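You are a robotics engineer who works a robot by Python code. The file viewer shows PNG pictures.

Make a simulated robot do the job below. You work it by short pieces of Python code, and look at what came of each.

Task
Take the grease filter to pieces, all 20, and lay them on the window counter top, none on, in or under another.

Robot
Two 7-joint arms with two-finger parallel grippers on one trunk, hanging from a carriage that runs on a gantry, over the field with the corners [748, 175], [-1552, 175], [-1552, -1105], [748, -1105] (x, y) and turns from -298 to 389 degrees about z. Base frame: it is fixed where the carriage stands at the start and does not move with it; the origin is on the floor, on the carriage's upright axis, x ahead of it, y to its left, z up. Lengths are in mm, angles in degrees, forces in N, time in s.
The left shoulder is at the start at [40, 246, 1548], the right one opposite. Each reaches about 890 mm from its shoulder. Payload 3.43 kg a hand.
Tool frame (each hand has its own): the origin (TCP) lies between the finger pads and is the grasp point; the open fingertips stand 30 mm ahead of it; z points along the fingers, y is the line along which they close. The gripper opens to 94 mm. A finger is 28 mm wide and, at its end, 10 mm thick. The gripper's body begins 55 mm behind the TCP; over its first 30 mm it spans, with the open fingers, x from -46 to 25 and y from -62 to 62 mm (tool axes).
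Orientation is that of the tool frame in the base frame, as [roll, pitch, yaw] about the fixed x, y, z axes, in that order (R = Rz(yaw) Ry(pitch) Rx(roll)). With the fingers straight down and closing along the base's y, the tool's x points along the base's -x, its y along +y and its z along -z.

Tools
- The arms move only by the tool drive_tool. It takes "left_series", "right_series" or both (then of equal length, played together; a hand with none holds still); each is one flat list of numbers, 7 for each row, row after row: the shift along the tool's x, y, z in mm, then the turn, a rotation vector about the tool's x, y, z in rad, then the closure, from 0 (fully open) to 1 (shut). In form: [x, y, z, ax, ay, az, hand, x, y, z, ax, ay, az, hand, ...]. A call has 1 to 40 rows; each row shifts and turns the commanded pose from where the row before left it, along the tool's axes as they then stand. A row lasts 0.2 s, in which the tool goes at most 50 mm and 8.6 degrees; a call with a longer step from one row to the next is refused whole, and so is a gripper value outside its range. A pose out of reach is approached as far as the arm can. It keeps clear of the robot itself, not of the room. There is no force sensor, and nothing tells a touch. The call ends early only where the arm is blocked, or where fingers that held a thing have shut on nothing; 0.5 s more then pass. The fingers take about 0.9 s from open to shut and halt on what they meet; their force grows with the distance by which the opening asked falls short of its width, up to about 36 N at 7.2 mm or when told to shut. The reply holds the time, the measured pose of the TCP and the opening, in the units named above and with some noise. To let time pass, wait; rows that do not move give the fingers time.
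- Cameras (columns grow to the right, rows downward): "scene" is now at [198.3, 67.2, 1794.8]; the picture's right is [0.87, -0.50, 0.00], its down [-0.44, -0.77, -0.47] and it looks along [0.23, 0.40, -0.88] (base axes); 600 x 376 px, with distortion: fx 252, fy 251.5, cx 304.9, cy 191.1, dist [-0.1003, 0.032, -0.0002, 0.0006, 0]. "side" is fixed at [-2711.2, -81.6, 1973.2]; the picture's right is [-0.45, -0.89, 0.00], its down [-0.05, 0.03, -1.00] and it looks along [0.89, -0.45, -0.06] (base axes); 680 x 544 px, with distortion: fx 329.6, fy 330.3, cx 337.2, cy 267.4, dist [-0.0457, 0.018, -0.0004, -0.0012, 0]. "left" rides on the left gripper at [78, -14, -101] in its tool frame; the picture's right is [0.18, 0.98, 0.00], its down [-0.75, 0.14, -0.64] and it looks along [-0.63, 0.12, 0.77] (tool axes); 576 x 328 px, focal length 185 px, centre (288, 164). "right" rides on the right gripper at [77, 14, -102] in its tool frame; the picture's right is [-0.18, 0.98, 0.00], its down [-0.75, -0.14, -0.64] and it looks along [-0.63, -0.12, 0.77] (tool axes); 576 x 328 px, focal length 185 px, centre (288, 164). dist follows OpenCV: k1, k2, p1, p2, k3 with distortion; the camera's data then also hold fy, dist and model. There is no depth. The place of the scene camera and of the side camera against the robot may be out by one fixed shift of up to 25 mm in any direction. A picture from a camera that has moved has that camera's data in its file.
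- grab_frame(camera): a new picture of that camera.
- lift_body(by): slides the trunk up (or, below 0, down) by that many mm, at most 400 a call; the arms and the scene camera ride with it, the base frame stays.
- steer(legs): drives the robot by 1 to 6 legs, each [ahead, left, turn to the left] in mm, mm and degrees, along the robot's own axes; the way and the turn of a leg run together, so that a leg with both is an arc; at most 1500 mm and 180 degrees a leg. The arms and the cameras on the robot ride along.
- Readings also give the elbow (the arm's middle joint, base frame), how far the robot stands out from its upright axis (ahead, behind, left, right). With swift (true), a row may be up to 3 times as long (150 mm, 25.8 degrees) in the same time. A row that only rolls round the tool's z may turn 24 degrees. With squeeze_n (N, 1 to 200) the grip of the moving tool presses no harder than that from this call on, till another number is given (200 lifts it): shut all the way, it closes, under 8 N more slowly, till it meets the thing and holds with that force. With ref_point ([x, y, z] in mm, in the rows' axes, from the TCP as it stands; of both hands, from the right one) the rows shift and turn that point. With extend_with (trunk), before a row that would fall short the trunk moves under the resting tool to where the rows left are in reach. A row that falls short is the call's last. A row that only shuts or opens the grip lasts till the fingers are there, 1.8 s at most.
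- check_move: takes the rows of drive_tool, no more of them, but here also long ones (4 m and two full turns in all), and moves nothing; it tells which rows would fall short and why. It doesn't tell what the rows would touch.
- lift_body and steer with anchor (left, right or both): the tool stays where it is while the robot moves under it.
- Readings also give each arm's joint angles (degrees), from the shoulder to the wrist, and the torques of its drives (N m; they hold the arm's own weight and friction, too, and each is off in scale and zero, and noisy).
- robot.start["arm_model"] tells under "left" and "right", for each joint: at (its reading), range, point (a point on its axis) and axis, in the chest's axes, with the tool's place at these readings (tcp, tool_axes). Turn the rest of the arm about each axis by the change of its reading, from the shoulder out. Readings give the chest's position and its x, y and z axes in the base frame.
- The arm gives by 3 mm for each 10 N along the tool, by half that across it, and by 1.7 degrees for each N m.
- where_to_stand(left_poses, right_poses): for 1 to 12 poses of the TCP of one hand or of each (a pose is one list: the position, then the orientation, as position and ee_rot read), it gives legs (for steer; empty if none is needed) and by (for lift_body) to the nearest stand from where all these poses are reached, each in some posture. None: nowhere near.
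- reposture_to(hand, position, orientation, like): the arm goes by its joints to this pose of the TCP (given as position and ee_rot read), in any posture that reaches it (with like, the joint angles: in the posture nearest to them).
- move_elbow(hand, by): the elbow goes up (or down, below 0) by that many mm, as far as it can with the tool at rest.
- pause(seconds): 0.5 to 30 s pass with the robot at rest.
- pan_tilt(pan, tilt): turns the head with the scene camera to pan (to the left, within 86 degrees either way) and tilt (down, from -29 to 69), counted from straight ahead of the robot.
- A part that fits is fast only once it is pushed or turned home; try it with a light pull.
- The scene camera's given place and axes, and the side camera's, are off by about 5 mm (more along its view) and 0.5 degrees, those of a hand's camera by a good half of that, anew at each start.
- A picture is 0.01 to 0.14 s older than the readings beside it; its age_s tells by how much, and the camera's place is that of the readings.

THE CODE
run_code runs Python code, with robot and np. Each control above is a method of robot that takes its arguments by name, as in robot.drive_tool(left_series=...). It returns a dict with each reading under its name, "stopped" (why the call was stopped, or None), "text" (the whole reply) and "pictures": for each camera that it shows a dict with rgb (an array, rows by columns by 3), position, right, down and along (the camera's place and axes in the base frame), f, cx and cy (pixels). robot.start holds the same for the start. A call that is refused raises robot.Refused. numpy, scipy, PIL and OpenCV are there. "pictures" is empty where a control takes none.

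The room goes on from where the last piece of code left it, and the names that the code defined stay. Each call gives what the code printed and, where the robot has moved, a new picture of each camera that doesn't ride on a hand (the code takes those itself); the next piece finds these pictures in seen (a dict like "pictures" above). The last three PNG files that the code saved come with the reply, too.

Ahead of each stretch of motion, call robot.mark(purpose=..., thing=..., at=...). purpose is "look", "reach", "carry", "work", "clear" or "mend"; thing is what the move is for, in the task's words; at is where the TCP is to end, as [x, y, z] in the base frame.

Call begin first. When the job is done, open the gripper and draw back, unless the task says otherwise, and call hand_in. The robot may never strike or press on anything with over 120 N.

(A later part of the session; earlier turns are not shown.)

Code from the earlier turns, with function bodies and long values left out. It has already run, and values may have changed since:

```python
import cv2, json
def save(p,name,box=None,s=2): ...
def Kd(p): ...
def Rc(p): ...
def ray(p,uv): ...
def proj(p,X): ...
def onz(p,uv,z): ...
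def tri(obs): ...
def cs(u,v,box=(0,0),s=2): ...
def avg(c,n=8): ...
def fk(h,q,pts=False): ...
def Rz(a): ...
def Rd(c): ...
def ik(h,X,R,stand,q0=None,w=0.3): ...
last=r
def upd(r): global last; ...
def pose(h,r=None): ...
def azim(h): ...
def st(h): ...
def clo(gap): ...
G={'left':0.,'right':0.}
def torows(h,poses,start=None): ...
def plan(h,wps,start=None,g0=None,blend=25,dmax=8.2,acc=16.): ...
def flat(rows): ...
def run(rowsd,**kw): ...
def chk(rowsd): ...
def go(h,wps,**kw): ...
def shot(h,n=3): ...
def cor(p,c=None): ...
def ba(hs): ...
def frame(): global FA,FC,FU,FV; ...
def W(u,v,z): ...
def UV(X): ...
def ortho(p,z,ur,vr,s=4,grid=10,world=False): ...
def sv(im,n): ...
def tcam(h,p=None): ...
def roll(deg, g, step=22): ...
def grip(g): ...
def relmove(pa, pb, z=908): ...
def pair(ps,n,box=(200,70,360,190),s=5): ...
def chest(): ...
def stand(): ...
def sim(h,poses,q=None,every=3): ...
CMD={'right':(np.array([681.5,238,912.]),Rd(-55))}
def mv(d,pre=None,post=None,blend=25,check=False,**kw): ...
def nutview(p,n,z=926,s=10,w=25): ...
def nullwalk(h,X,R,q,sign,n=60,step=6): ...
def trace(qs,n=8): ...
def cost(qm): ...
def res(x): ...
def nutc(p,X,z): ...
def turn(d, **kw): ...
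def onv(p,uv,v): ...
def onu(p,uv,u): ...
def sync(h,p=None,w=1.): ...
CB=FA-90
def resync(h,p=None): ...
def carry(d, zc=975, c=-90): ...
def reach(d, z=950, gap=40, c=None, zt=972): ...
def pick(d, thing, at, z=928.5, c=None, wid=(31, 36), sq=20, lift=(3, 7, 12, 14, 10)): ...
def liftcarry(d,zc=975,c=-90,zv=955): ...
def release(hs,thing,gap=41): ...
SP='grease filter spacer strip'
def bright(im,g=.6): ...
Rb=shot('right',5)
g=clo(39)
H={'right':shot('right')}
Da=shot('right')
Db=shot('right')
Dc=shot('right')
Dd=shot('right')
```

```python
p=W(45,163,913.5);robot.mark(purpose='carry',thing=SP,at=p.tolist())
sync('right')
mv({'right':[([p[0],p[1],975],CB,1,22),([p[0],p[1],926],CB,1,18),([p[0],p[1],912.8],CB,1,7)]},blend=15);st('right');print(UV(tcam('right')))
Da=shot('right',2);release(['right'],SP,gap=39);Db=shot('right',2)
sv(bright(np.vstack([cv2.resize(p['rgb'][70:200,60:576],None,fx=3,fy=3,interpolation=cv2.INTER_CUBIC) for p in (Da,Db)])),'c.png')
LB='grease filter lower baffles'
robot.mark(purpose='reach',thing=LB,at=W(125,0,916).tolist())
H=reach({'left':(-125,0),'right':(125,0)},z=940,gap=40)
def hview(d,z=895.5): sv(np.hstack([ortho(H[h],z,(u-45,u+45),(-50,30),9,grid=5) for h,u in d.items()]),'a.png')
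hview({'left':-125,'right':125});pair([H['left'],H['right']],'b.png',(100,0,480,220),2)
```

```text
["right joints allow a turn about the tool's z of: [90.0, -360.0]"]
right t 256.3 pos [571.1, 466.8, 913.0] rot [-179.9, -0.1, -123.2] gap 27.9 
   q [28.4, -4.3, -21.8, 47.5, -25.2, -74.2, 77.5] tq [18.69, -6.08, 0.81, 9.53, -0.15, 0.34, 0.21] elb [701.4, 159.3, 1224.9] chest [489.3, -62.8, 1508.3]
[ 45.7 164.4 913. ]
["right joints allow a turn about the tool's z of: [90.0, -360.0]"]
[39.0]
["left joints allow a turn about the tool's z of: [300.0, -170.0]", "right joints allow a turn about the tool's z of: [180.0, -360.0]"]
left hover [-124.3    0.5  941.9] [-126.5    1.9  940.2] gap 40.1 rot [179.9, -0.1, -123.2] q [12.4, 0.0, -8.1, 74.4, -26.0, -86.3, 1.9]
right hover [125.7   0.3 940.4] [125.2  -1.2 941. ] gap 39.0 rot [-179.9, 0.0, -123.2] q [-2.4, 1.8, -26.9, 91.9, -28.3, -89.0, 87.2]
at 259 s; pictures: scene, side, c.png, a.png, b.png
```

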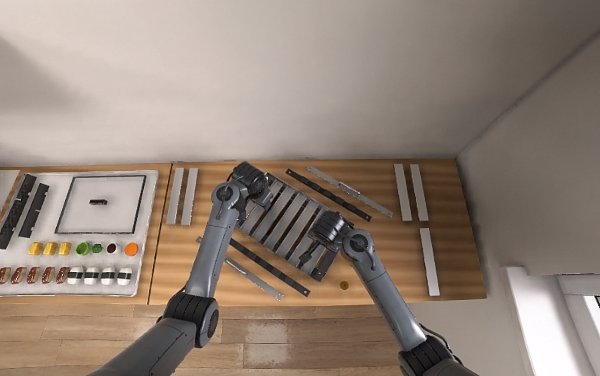

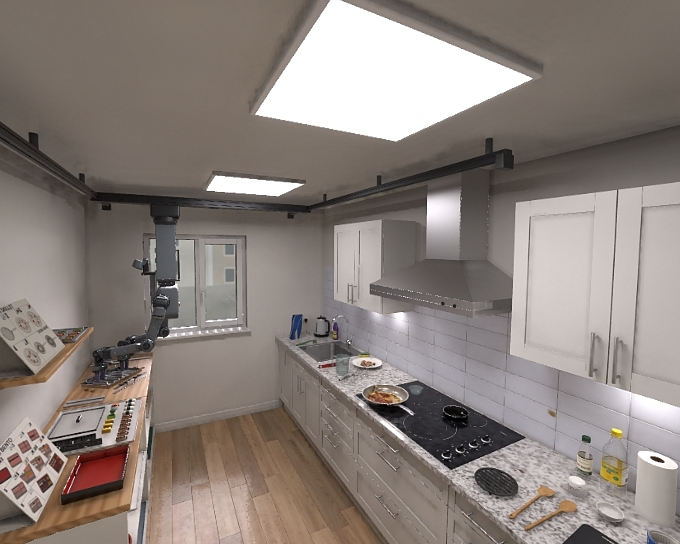

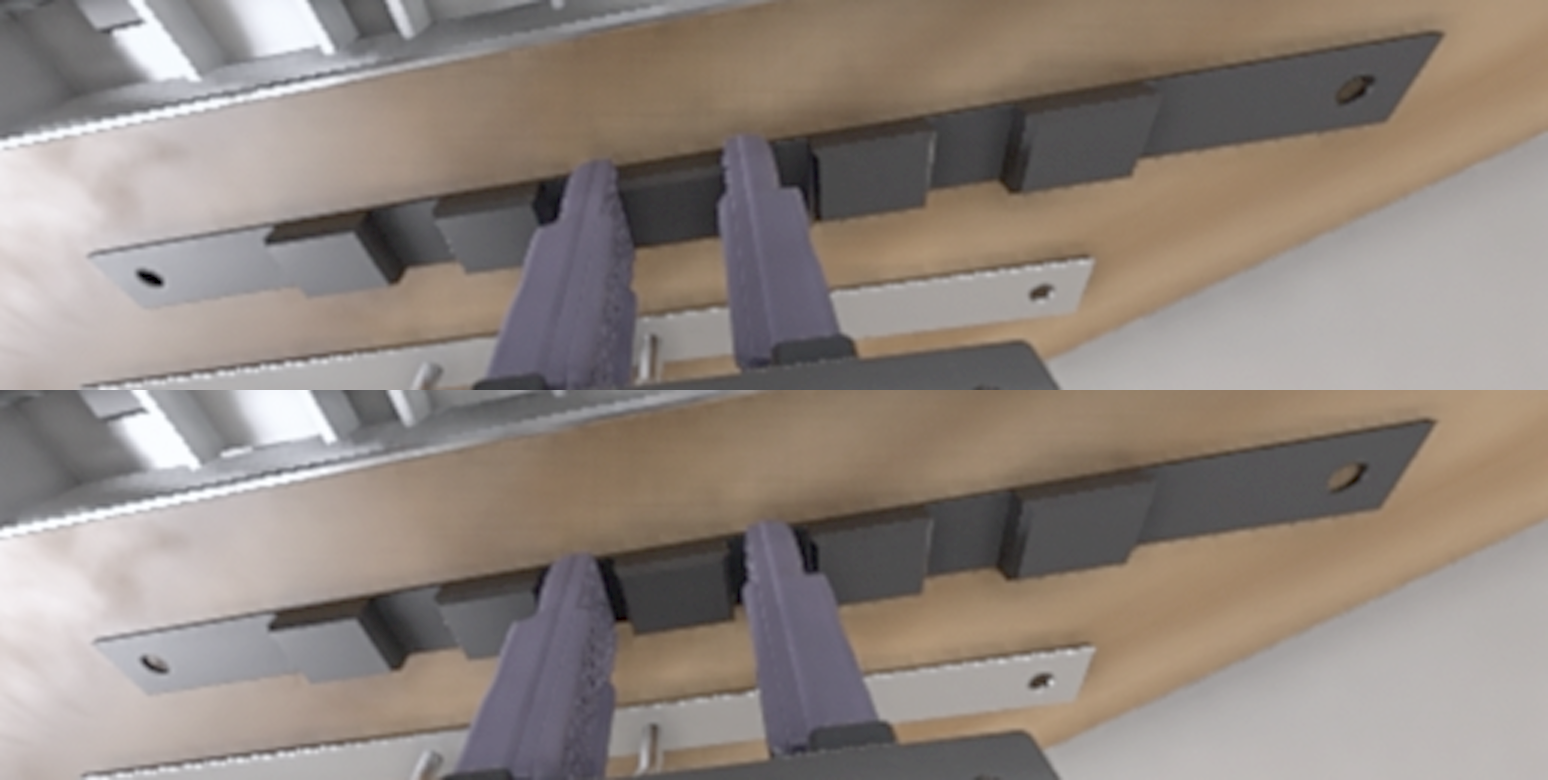

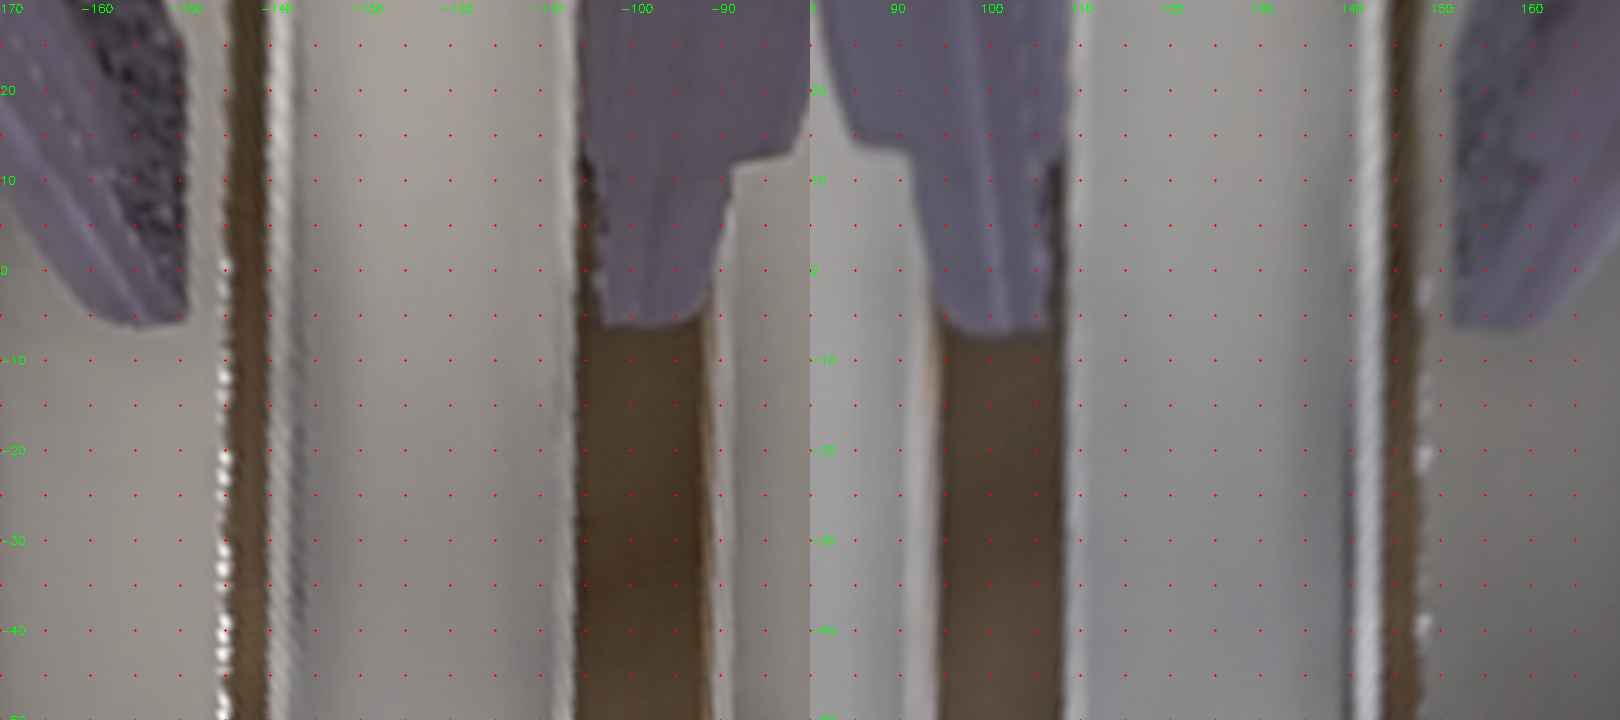

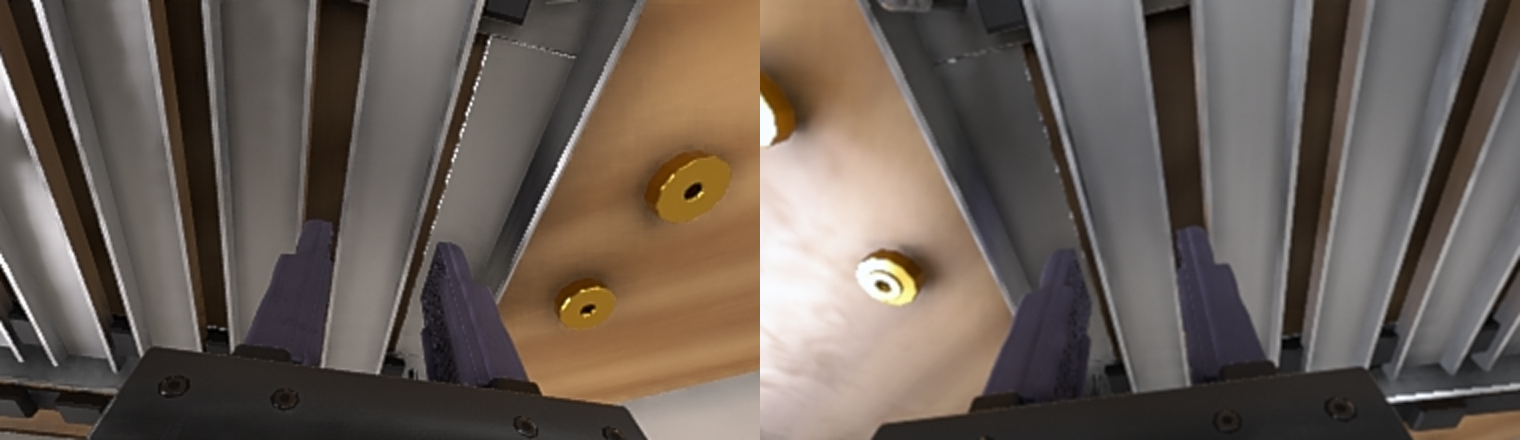

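```python
zg=pick({'left':(-123.6,0),'right':(124.8,0)},LB,[846,222,912],z=916.5,lift=None,sq=22)
A_=liftcarry({'left':(8,222,zg['left']-4.5),'right':(846,222,zg['right']-4.5)},zc=972)
release(['left','right'],LB)
B_={h:shot(h,2) for h in G}
sv(np.vstack([np.hstack([cv2.resize(p[h]['rgb'][0:200,200:380],None,fx=3,fy=3,interpolation=cv2.INTER_CUBIC) for p in (A_,B_)]) for h in G]),'c.png')
```

```text
["left joints allow a turn about the tool's z of: [300.0, -140.0]", "right joints allow a turn about the tool's z of: [160.0, -360.0]"]
left down [-125.9    0.9  916. ] [-126.6    0.3  915.6] [14.67, -0.6, 1.3, 8.77, 0.09, -0.41, -0.16]
right down [123.    0.3 917.7] [124.   -1.4 918.8] [8.23, -6.75, 0.41, 9.8, -0.2, 0.24, 0.22]
["left joints allow a turn about the tool's z of: [300.0, -140.0]", "right joints allow a turn about the tool's z of: [160.0, -360.0]"]
left gap 33.4
right gap 33.3
["left joints allow a turn about the tool's z of: [260.0, -360.0]", "right joints allow a turn about the tool's z of: [160.0, -270.0]"]
left set at [  8.1 223.4 912.4] [7.2, 223.0, 912.9] gap 33.2 tq [4.66, 6.63, 1.02, 8.78, 0.08, -0.42, -0.13]
right set at [846.  222.1 915.5] [845.7, 221.7, 915.7] gap 33.2 tq [3.58, 0.07, 0.38, 9.7, -0.18, 0.2, 0.24]
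["left joints allow a turn about the tool's z of: [260.0, -360.0]", "right joints allow a turn about the tool's z of: [160.0, -270.0]"]
[41.8, 41.2]
at 267 s; pictures: scene, side, d.png, c.png
```

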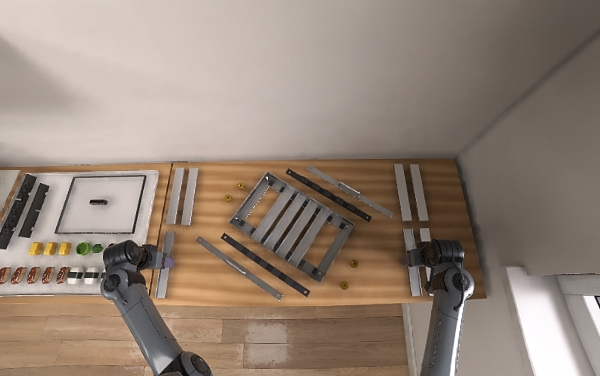

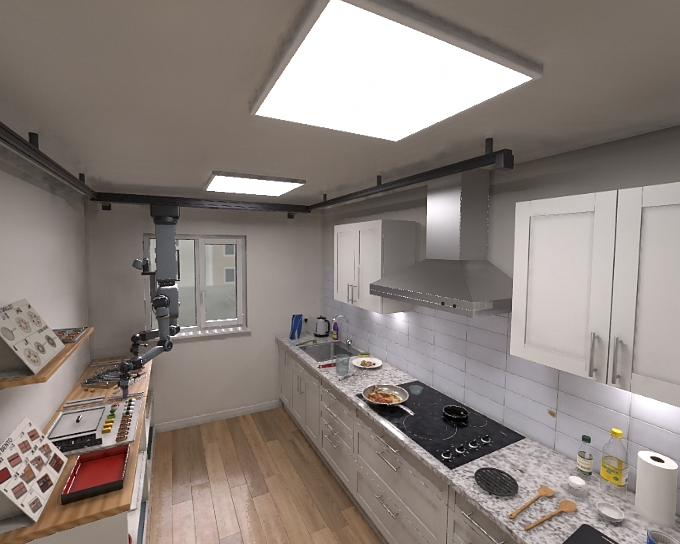

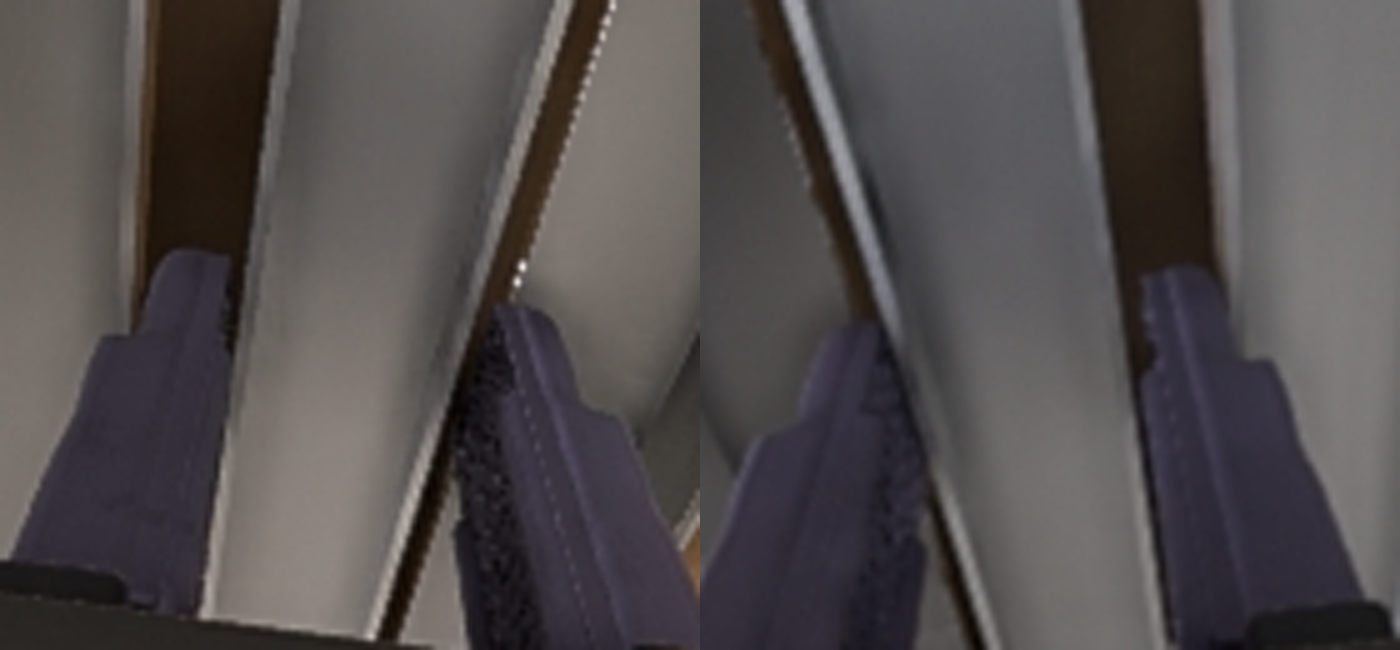

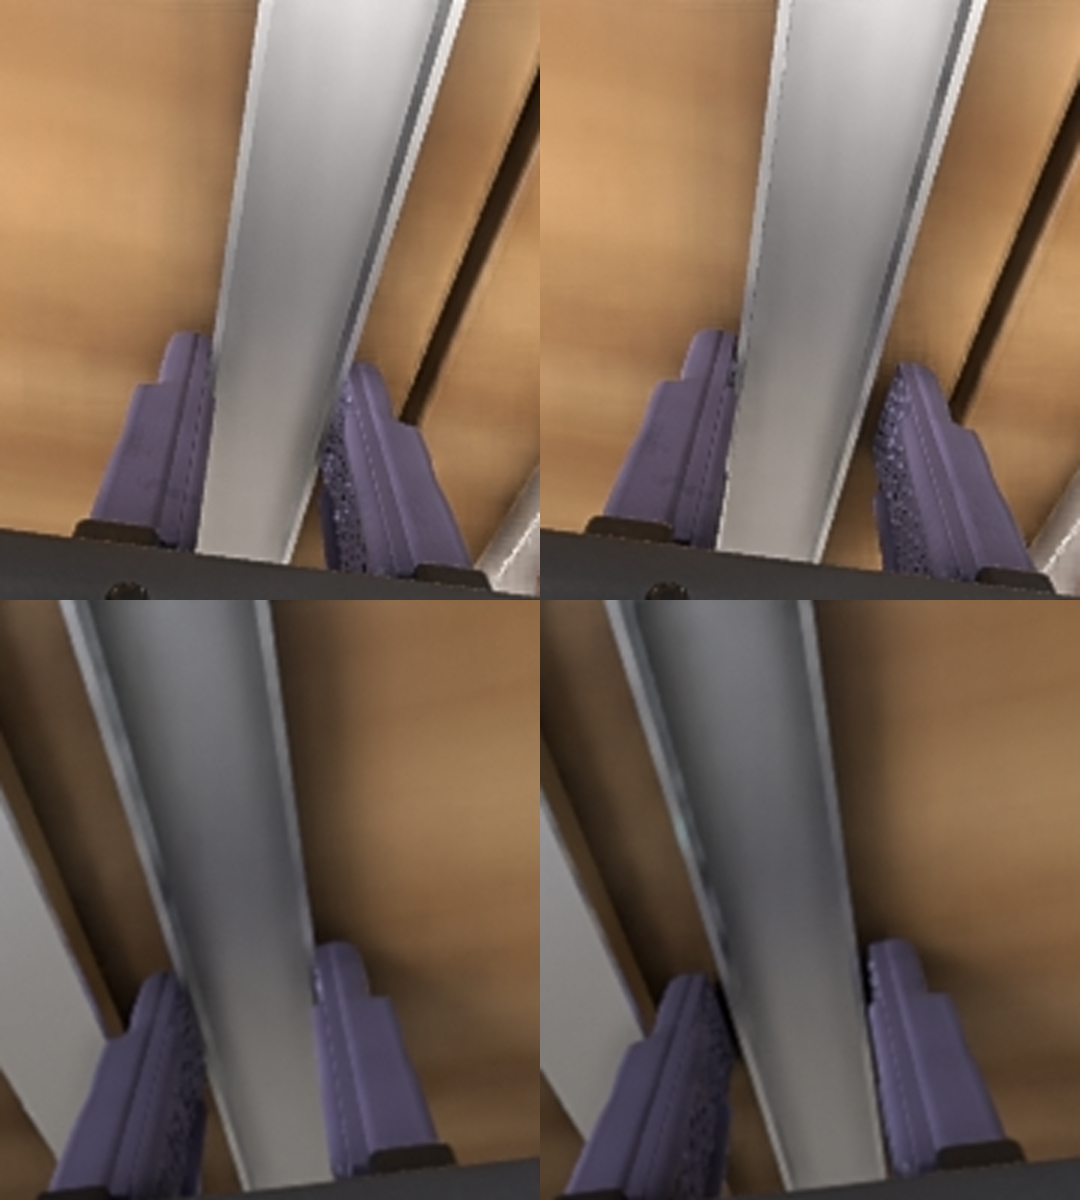

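```python
LB='grease filter lower baffle'
robot.mark(purpose='reach',thing=LB,at=W(75,0,916).tolist())
H=reach({'right':(75,0)},z=940,gap=41)
hview({'right':75})
```

```text
["right joints allow a turn about the tool's z of: [110.0, -360.0]"]
right hover [ 74.1   2.1 941.8] [ 75.1   0.7 942.6] gap 41.2 rot [-179.7, 0.1, -123.4] q [3.2, -2.2, -36.0, 84.6, 4.3, -88.7, 63.9]
at 270 s; pictures: scene, side, a.png
```

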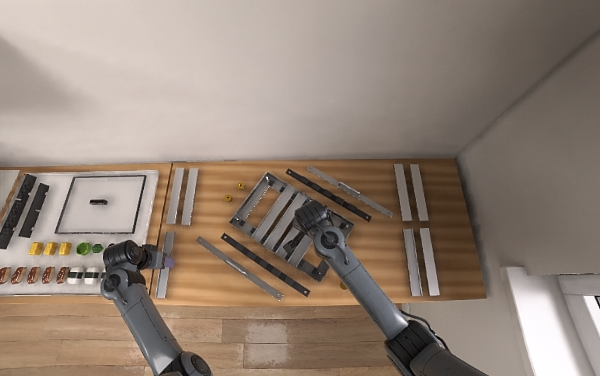

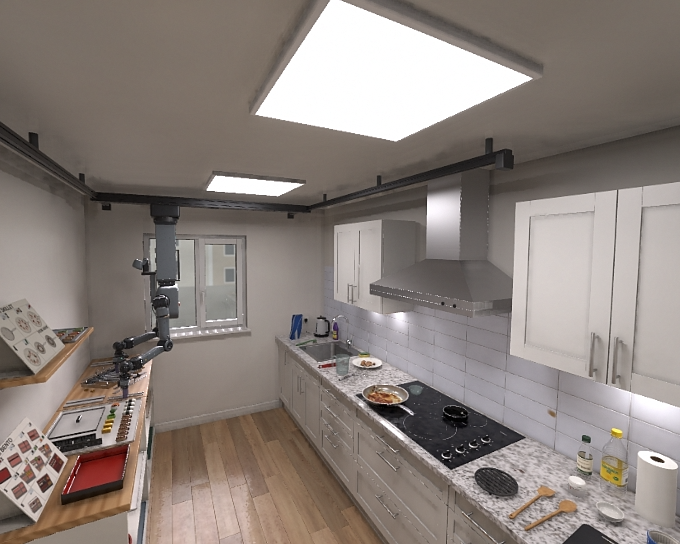

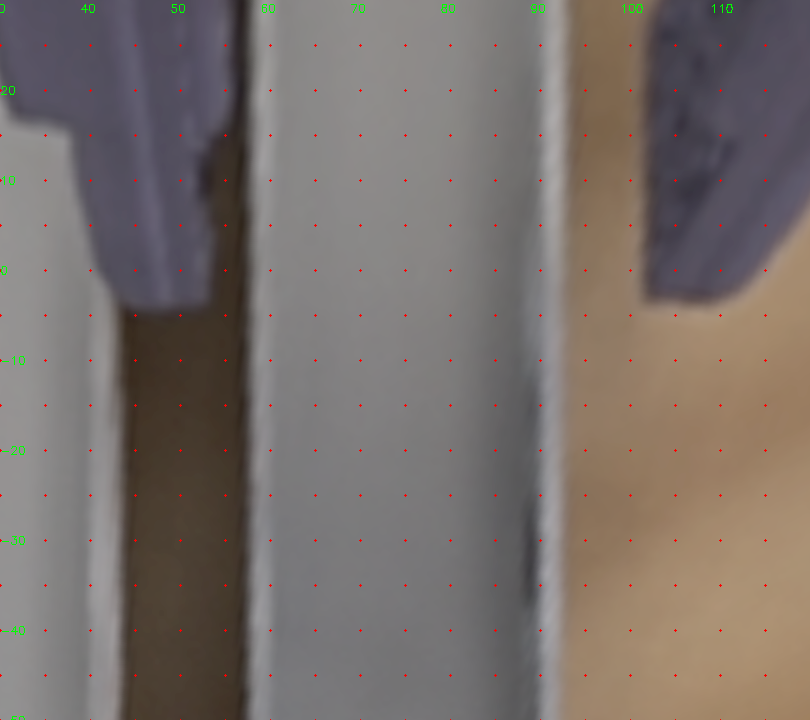

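```python
zg=pick({'right':(75.6,0)},LB,[790,222,911],z=916,lift=None,sq=22)
A_=liftcarry({'right':(790,222,zg['right']-5.8)},zc=972)
release(['right'],LB)
robot.mark(purpose='reach',thing=LB,at=W(-75,0,916).tolist())
H=reach({'left':(-75,0)},z=940,gap=41)
hview({'left':-75})
```

```text
["right joints allow a turn about the tool's z of: [80.0, -360.0]"]
right down [ 74.7  -1.1 913.2] [ 75.3   0.2 914.9] [10.16, -9.12, -0.11, 9.51, -0.29, 0.28, 0.23]
["right joints allow a turn about the tool's z of: [80.0, -360.0]"]
right gap 33.5
["right joints allow a turn about the tool's z of: [140.0, -280.0]"]
right set at [789.6 221.3 911. ] [789.8, 219.5, 911.6] gap 33.3 tq [2.36, -0.68, 1.13, 6.88, -0.1, 0.81, 0.13]
["right joints allow a turn about the tool's z of: [140.0, -280.0]"]
[40.8]
["left joints allow a turn about the tool's z of: [300.0, -170.0]"]
left hover [-76.    1.9 940.1] [-76.1   1.8 941. ] gap 41.8 rot [179.9, -0.1, -122.9] q [9.2, -1.1, -13.9, 78.0, -22.5, -87.3, 4.7]
at 279 s; pictures: scene, side, d.png, a.png
```

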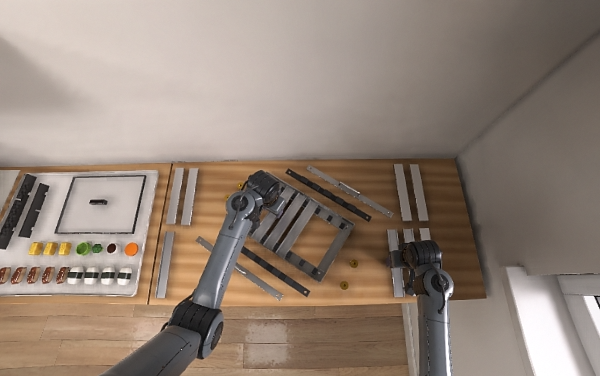

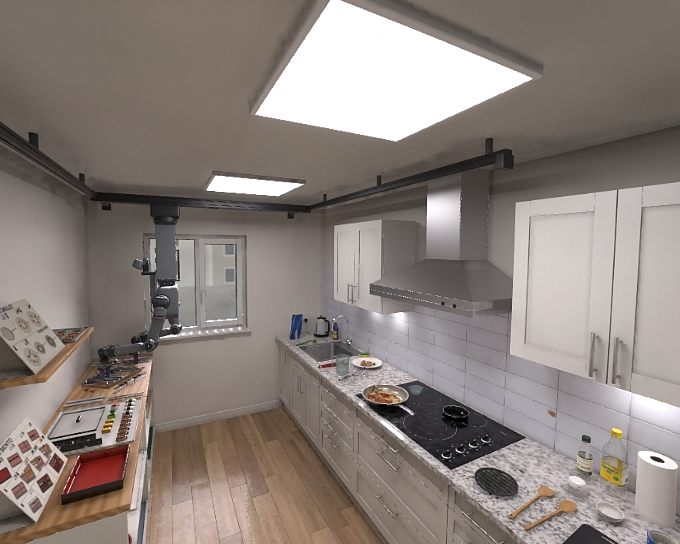

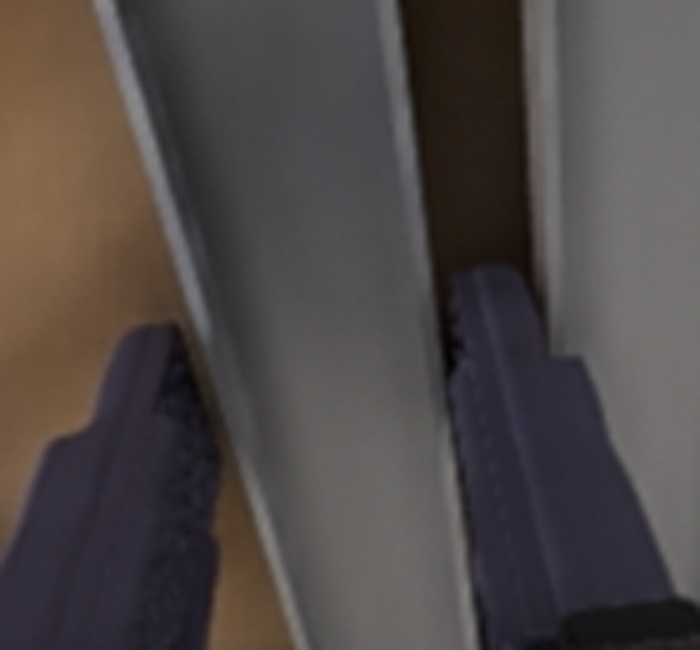

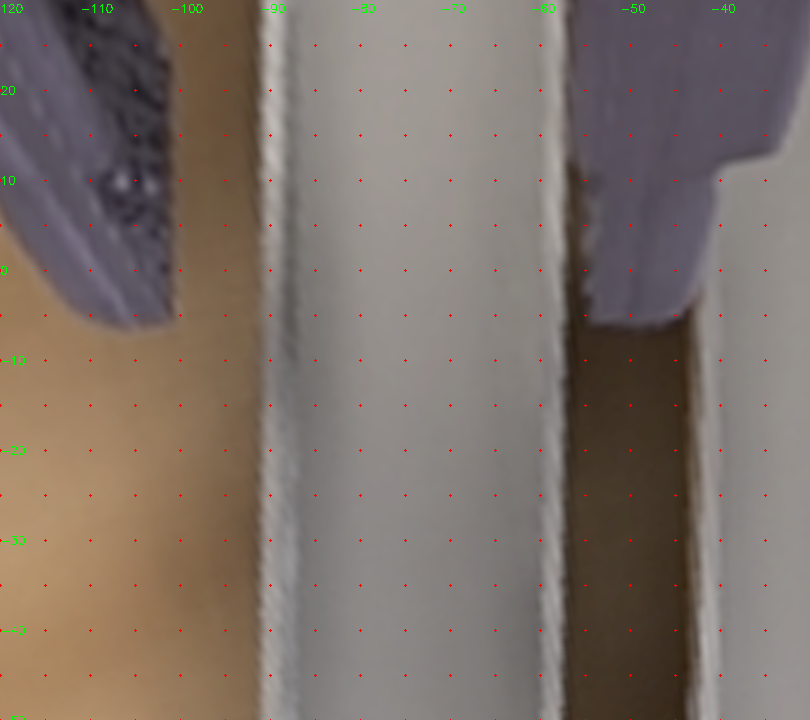

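```python
zg=pick({'left':(-75.2,0)},LB,[64,222,911],z=916.5,lift=None,sq=22)
A_=liftcarry({'left':(64,222,zg['left']-4.8)},zc=972)
release(['left'],LB)
robot.mark(purpose='reach',thing=LB,at=W(25,0,916).tolist())
H=reach({'right':(25,0)},z=940,gap=41)
hview({'right':25})
```

```text
["left joints allow a turn about the tool's z of: [300.0, -140.0]"]
left down [-74.8   0.  916.5] [-76.6  -0.2 916.9] [12.45, -1.43, 1.48, 9.33, 0.13, -0.32, -0.17]
["left joints allow a turn about the tool's z of: [300.0, -140.0]"]
left gap 33.4
["left joints allow a turn about the tool's z of: [260.0, -190.0]"]
left set at [ 64.3 219.1 913. ] [63.2, 221.8, 911.1] gap 33.6 tq [3.38, 4.62, 0.87, 9.48, 0.1, -0.34, -0.14]
["left joints allow a turn about the tool's z of: [260.0, -190.0]"]
[40.5]
["right joints allow a turn about the tool's z of: [30.0, -360.0]"]
right hover [ 25.4  -0.6 938.5] [ 25.  -2. 938.] gap 40.4 rot [-179.7, 0.1, -123.5] q [9.4, -7.6, -38.2, 74.1, 5.5, -86.4, 65.4]
at 289 s; pictures: scene, side, d.png, a.png
```

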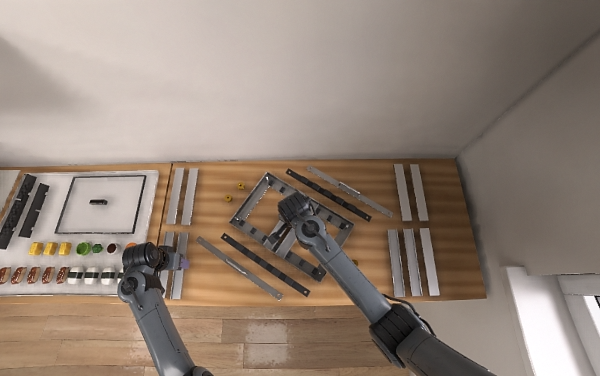

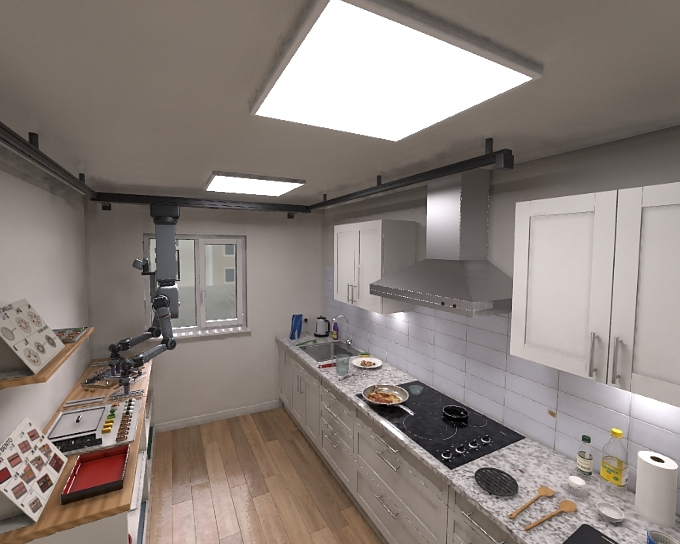

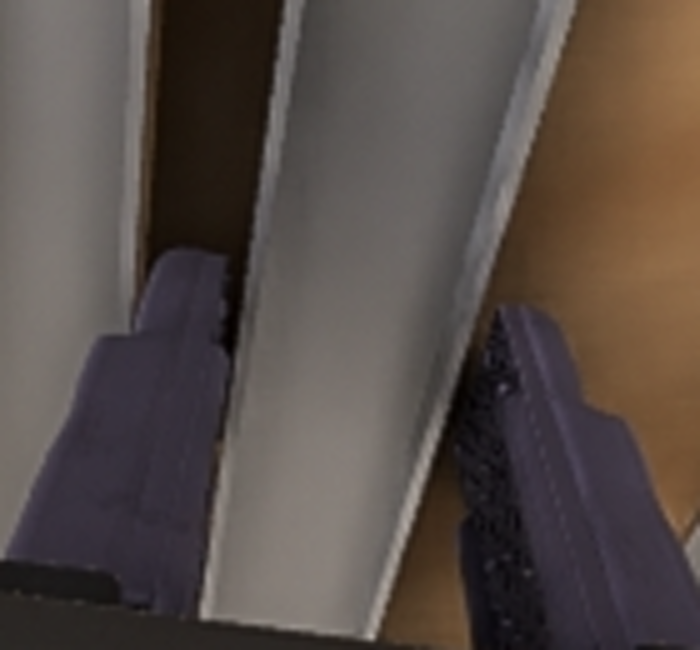

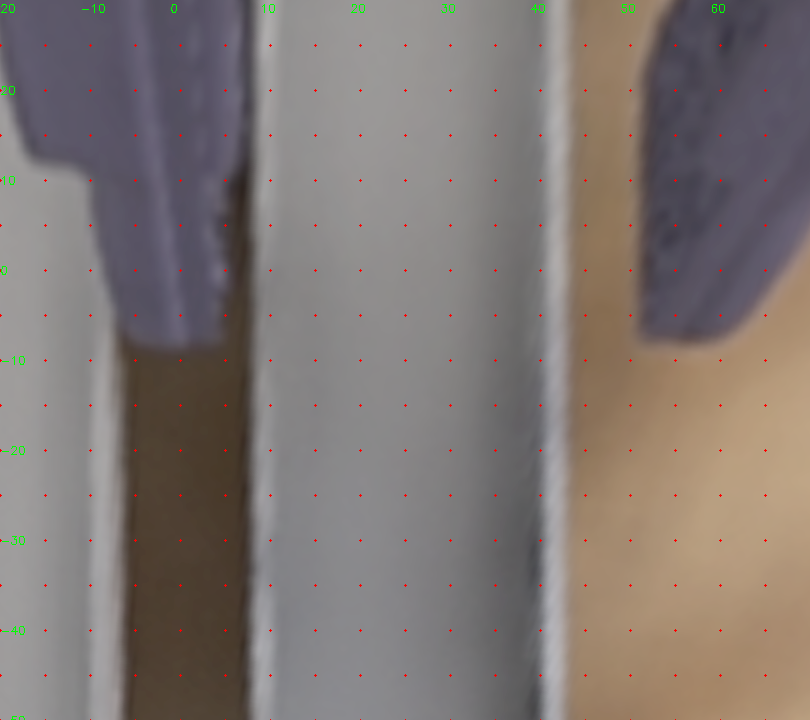

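```python
zg=pick({'right':(26,0)},LB,[734,222,911],z=916,lift=None,sq=22)
A_=liftcarry({'right':(734,222,zg['right']-4.8)},zc=972)
release(['right'],LB)
robot.mark(purpose='reach',thing=LB,at=W(-25,0,916).tolist())
H=reach({'left':(-25,0)},z=940,gap=45)
hview({'left':-25})
```

```text
["right joints allow a turn about the tool's z of: [10.0, -360.0]"]
right down [ 26.3  -0.6 915.2] [ 26.5  -2.2 915.1] [11.67, -10.66, -0.18, 9.56, -0.22, 0.3, 0.19]
["right joints allow a turn about the tool's z of: [10.0, -360.0]"]
right gap 33.4
["right joints allow a turn about the tool's z of: [160.0, -290.0]"]
right set at [733.  223.8 911.1] [733.2, 222.8, 912.0] gap 33.3 tq [2.2, -1.22, -0.55, 9.12, -0.11, 0.43, 0.24]
["right joints allow a turn about the tool's z of: [160.0, -290.0]"]
[41.1]
["left joints allow a turn about the tool's z of: [310.0, -170.0]"]
left hover [-24.5   3.  941.7] [-27.3   2.8 940.4] gap 43.6 rot [-179.8, 0.1, -123.1] q [7.3, -1.7, -20.0, 80.3, -23.4, -87.4, 11.5]
at 298 s; pictures: scene, side, d.png, a.png
```

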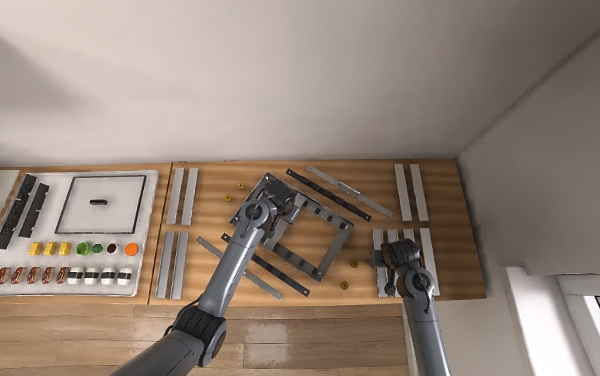

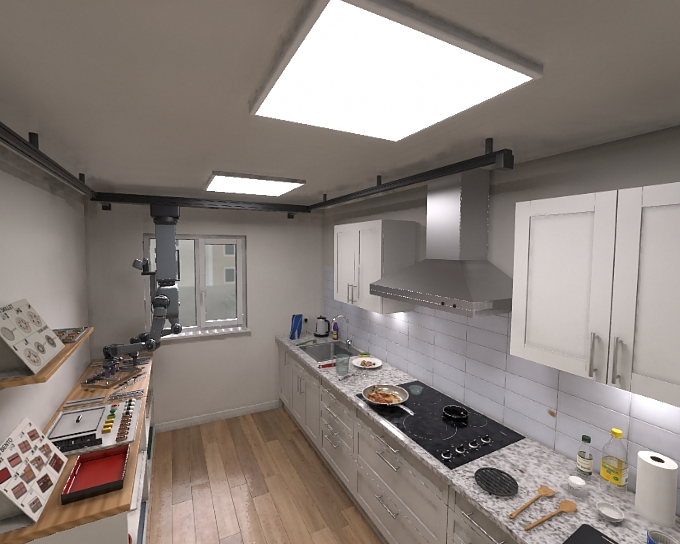

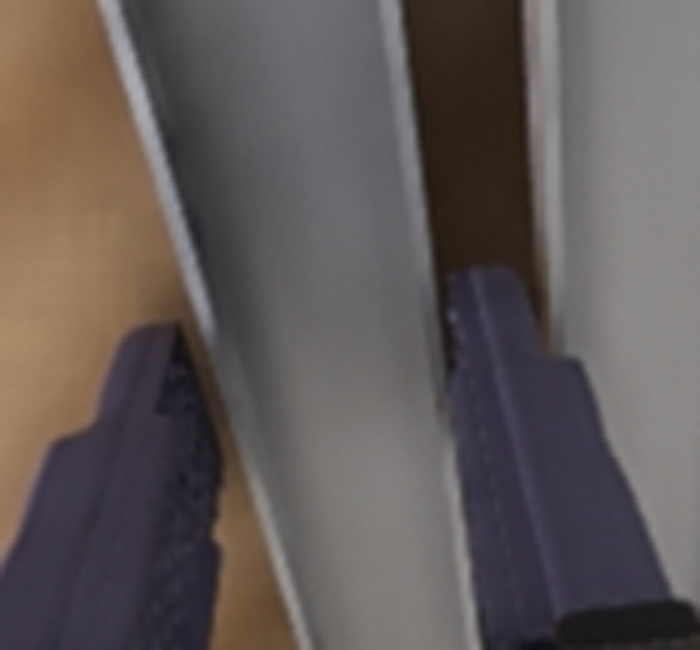

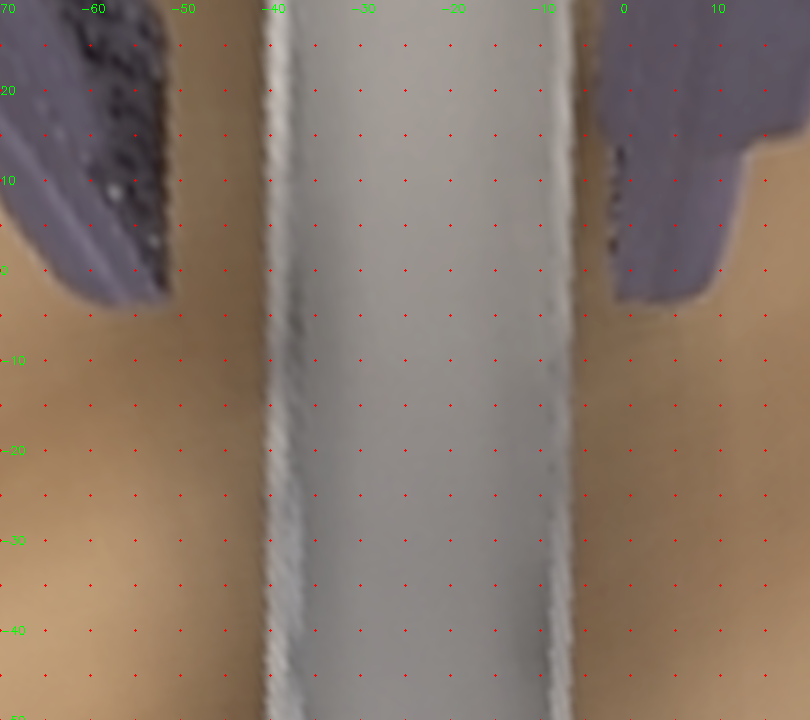

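```python
zg=pick({'left':(-23.5,1)},LB,[124,470,911],z=916.5,lift=None,sq=22)
A_=liftcarry({'left':(124,470,zg['left']-4.8)},zc=972)
release(['left'],LB)
robot.mark(purpose='clear',thing='grease filter pieces',at=[760,150,1005])
pl_,pr_=CMD['left'][0],CMD['right'][0]
mv({'left':[([*pl_[:2],965],None,G['left'],25),([115,380,1020],None,0,25)],
    'right':[([*pr_[:2],965],None,G['right'],25),([760,150,1005],None,0,25)]},blend=15,post={h:grip(0) for h in G},squeeze_n=200);st('left');st('right')
S6=avg('scene',6);save(S6,'a.png',(130,145,470,315),5)
La=shot('left');Ra=shot('right');save(La,'b.png');save(Ra,'c.png')
```

```text
["left joints allow a turn about the tool's z of: [310.0, -140.0]"]
left down [-22.7  -0.5 915.1] [-24.6  -0.  914.3] [11.26, -2.83, 1.27, 9.32, -0.01, -0.33, -0.16]
["left joints allow a turn about the tool's z of: [310.0, -140.0]"]
left gap 33.9
["left joints allow a turn about the tool's z of: [310.0, -330.0]"]
left set at [122.1 467.4 912.3] [121.9, 468.7, 912.3] gap 33.9 tq [16.85, 6.69, 1.09, 8.88, 0.16, -0.31, -0.19]
["left joints allow a turn about the tool's z of: [310.0, -330.0]"]
[40.2]
["left joints allow a turn about the tool's z of: [200.0, 0.0]", "right joints allow a turn about the tool's z of: [210.0, 0.0]"]
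left t 307.8 pos [110.8, 376.8, 1019.9] rot [179.8, 0.3, -89.8] gap 94.0 
   q [3.1, 3.2, 16.0, 97.0, 10.8, -100.8, -25.3] tq [10.42, 5.39, 0.85, 9.54, 0.0, -0.46, -0.09] elb [215.5, 33.4, 1171.9] chest [489.0, -62.7, 1508.7]
right t 307.8 pos [759.8, 150.4, 1003.4] rot [180.0, 0.0, -90.0] gap 94.1 
   q [-36.0, -10.1, 13.1, 128.0, -23.0, -90.8, 5.3] tq [-1.35, -2.15, -0.67, 9.96, -0.13, 0.21, 0.23] elb [679.0, -197.0, 1219.1] chest [489.0, -62.7, 1508.7]
at 308 s; pictures: scene, side, a.png, b.png, c.png
```

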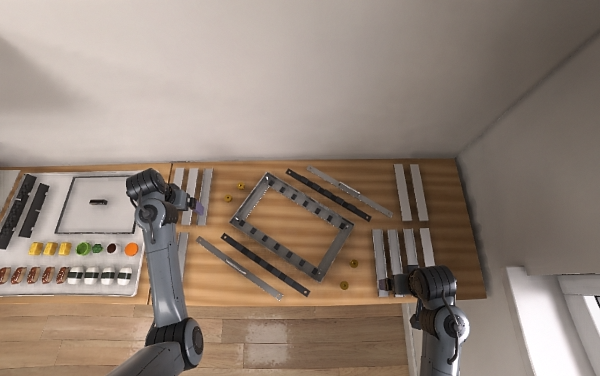

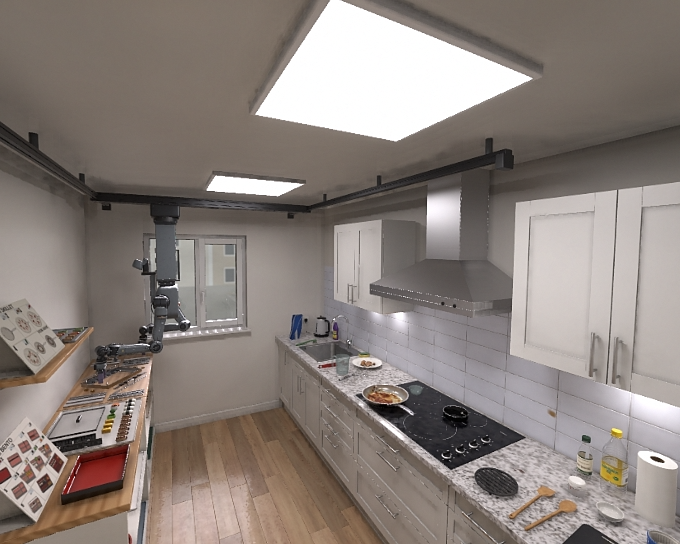

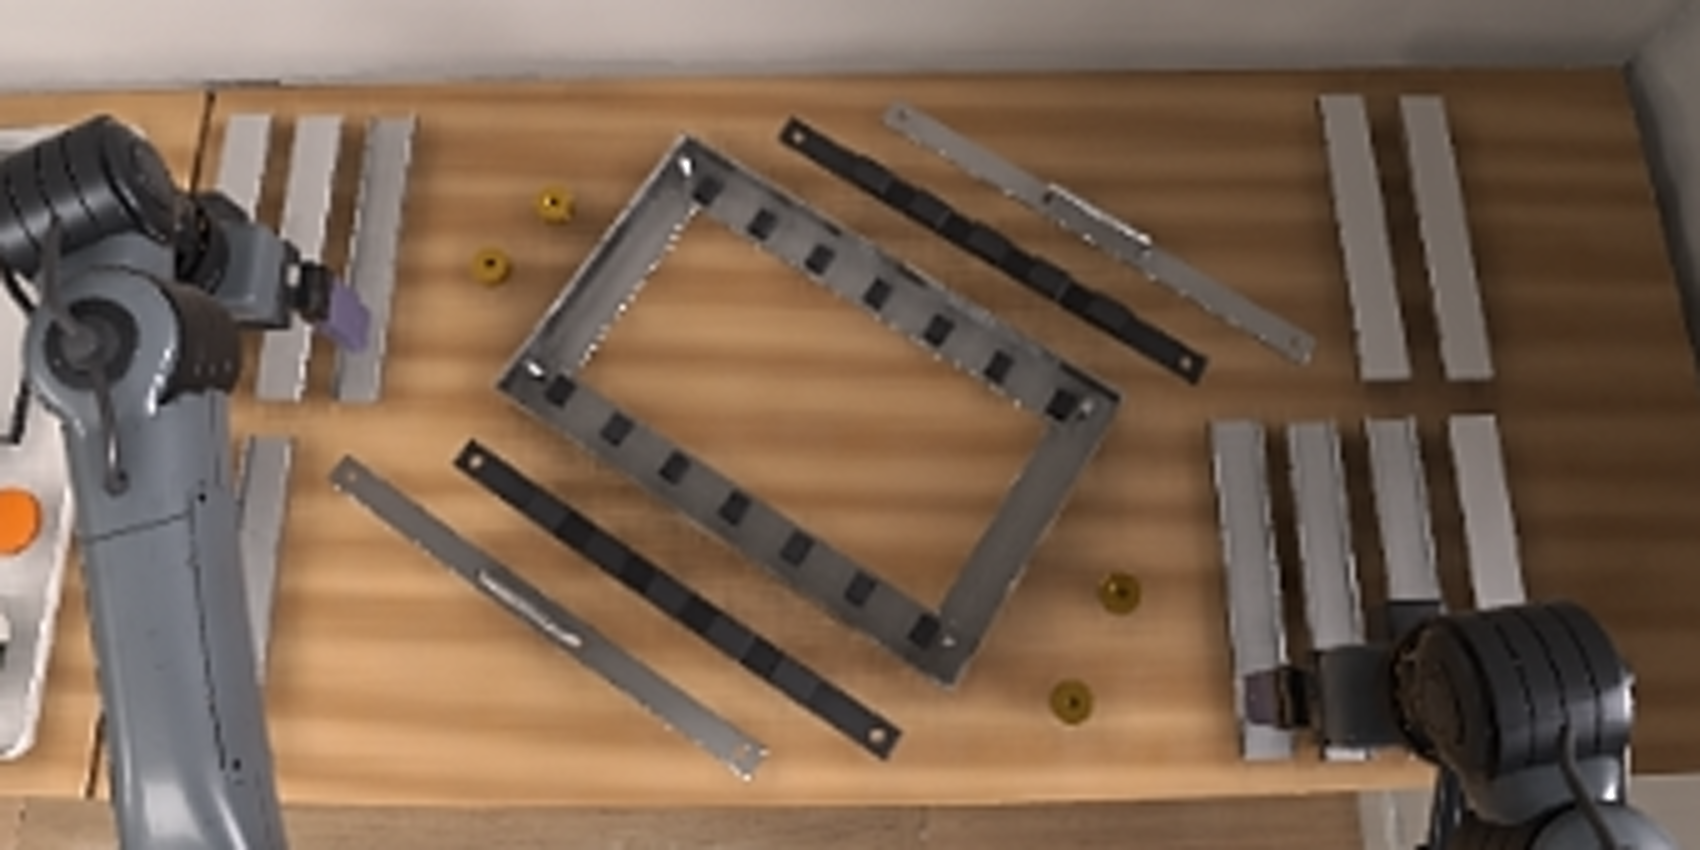

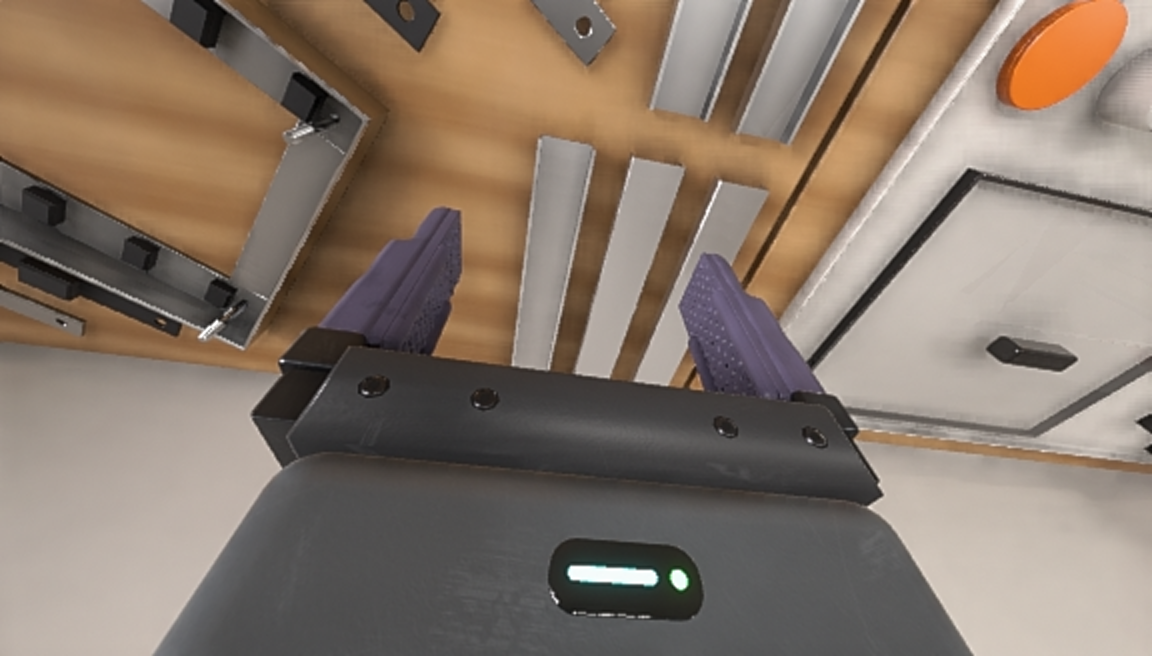

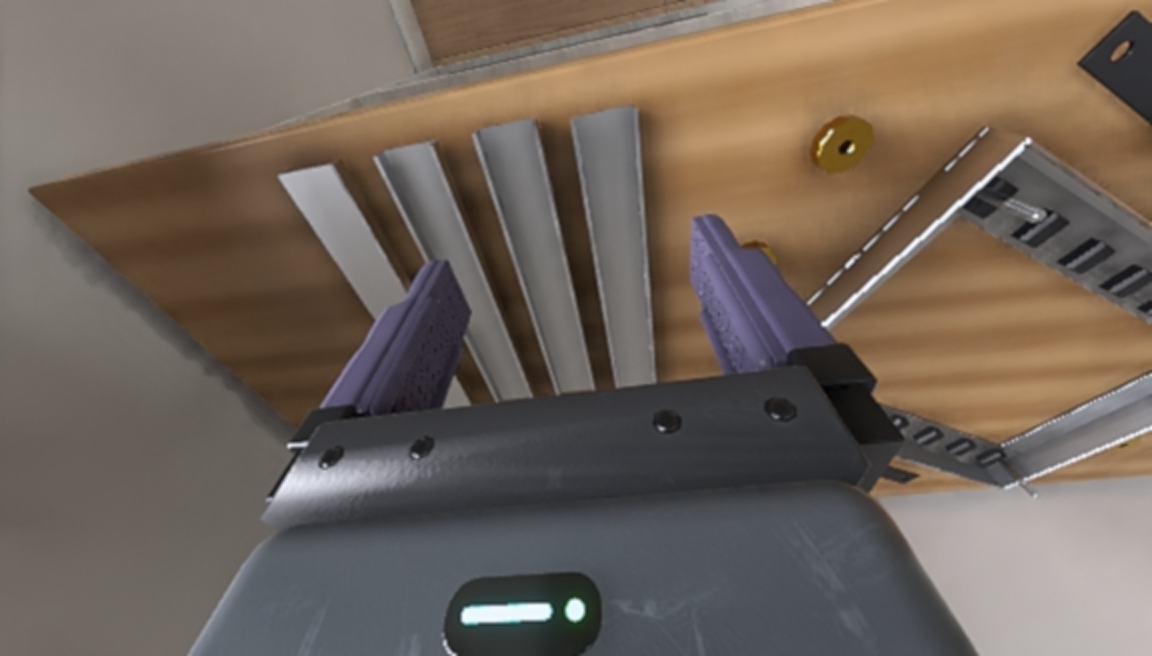

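Request:
hand_in()

```text
Handed in.
```

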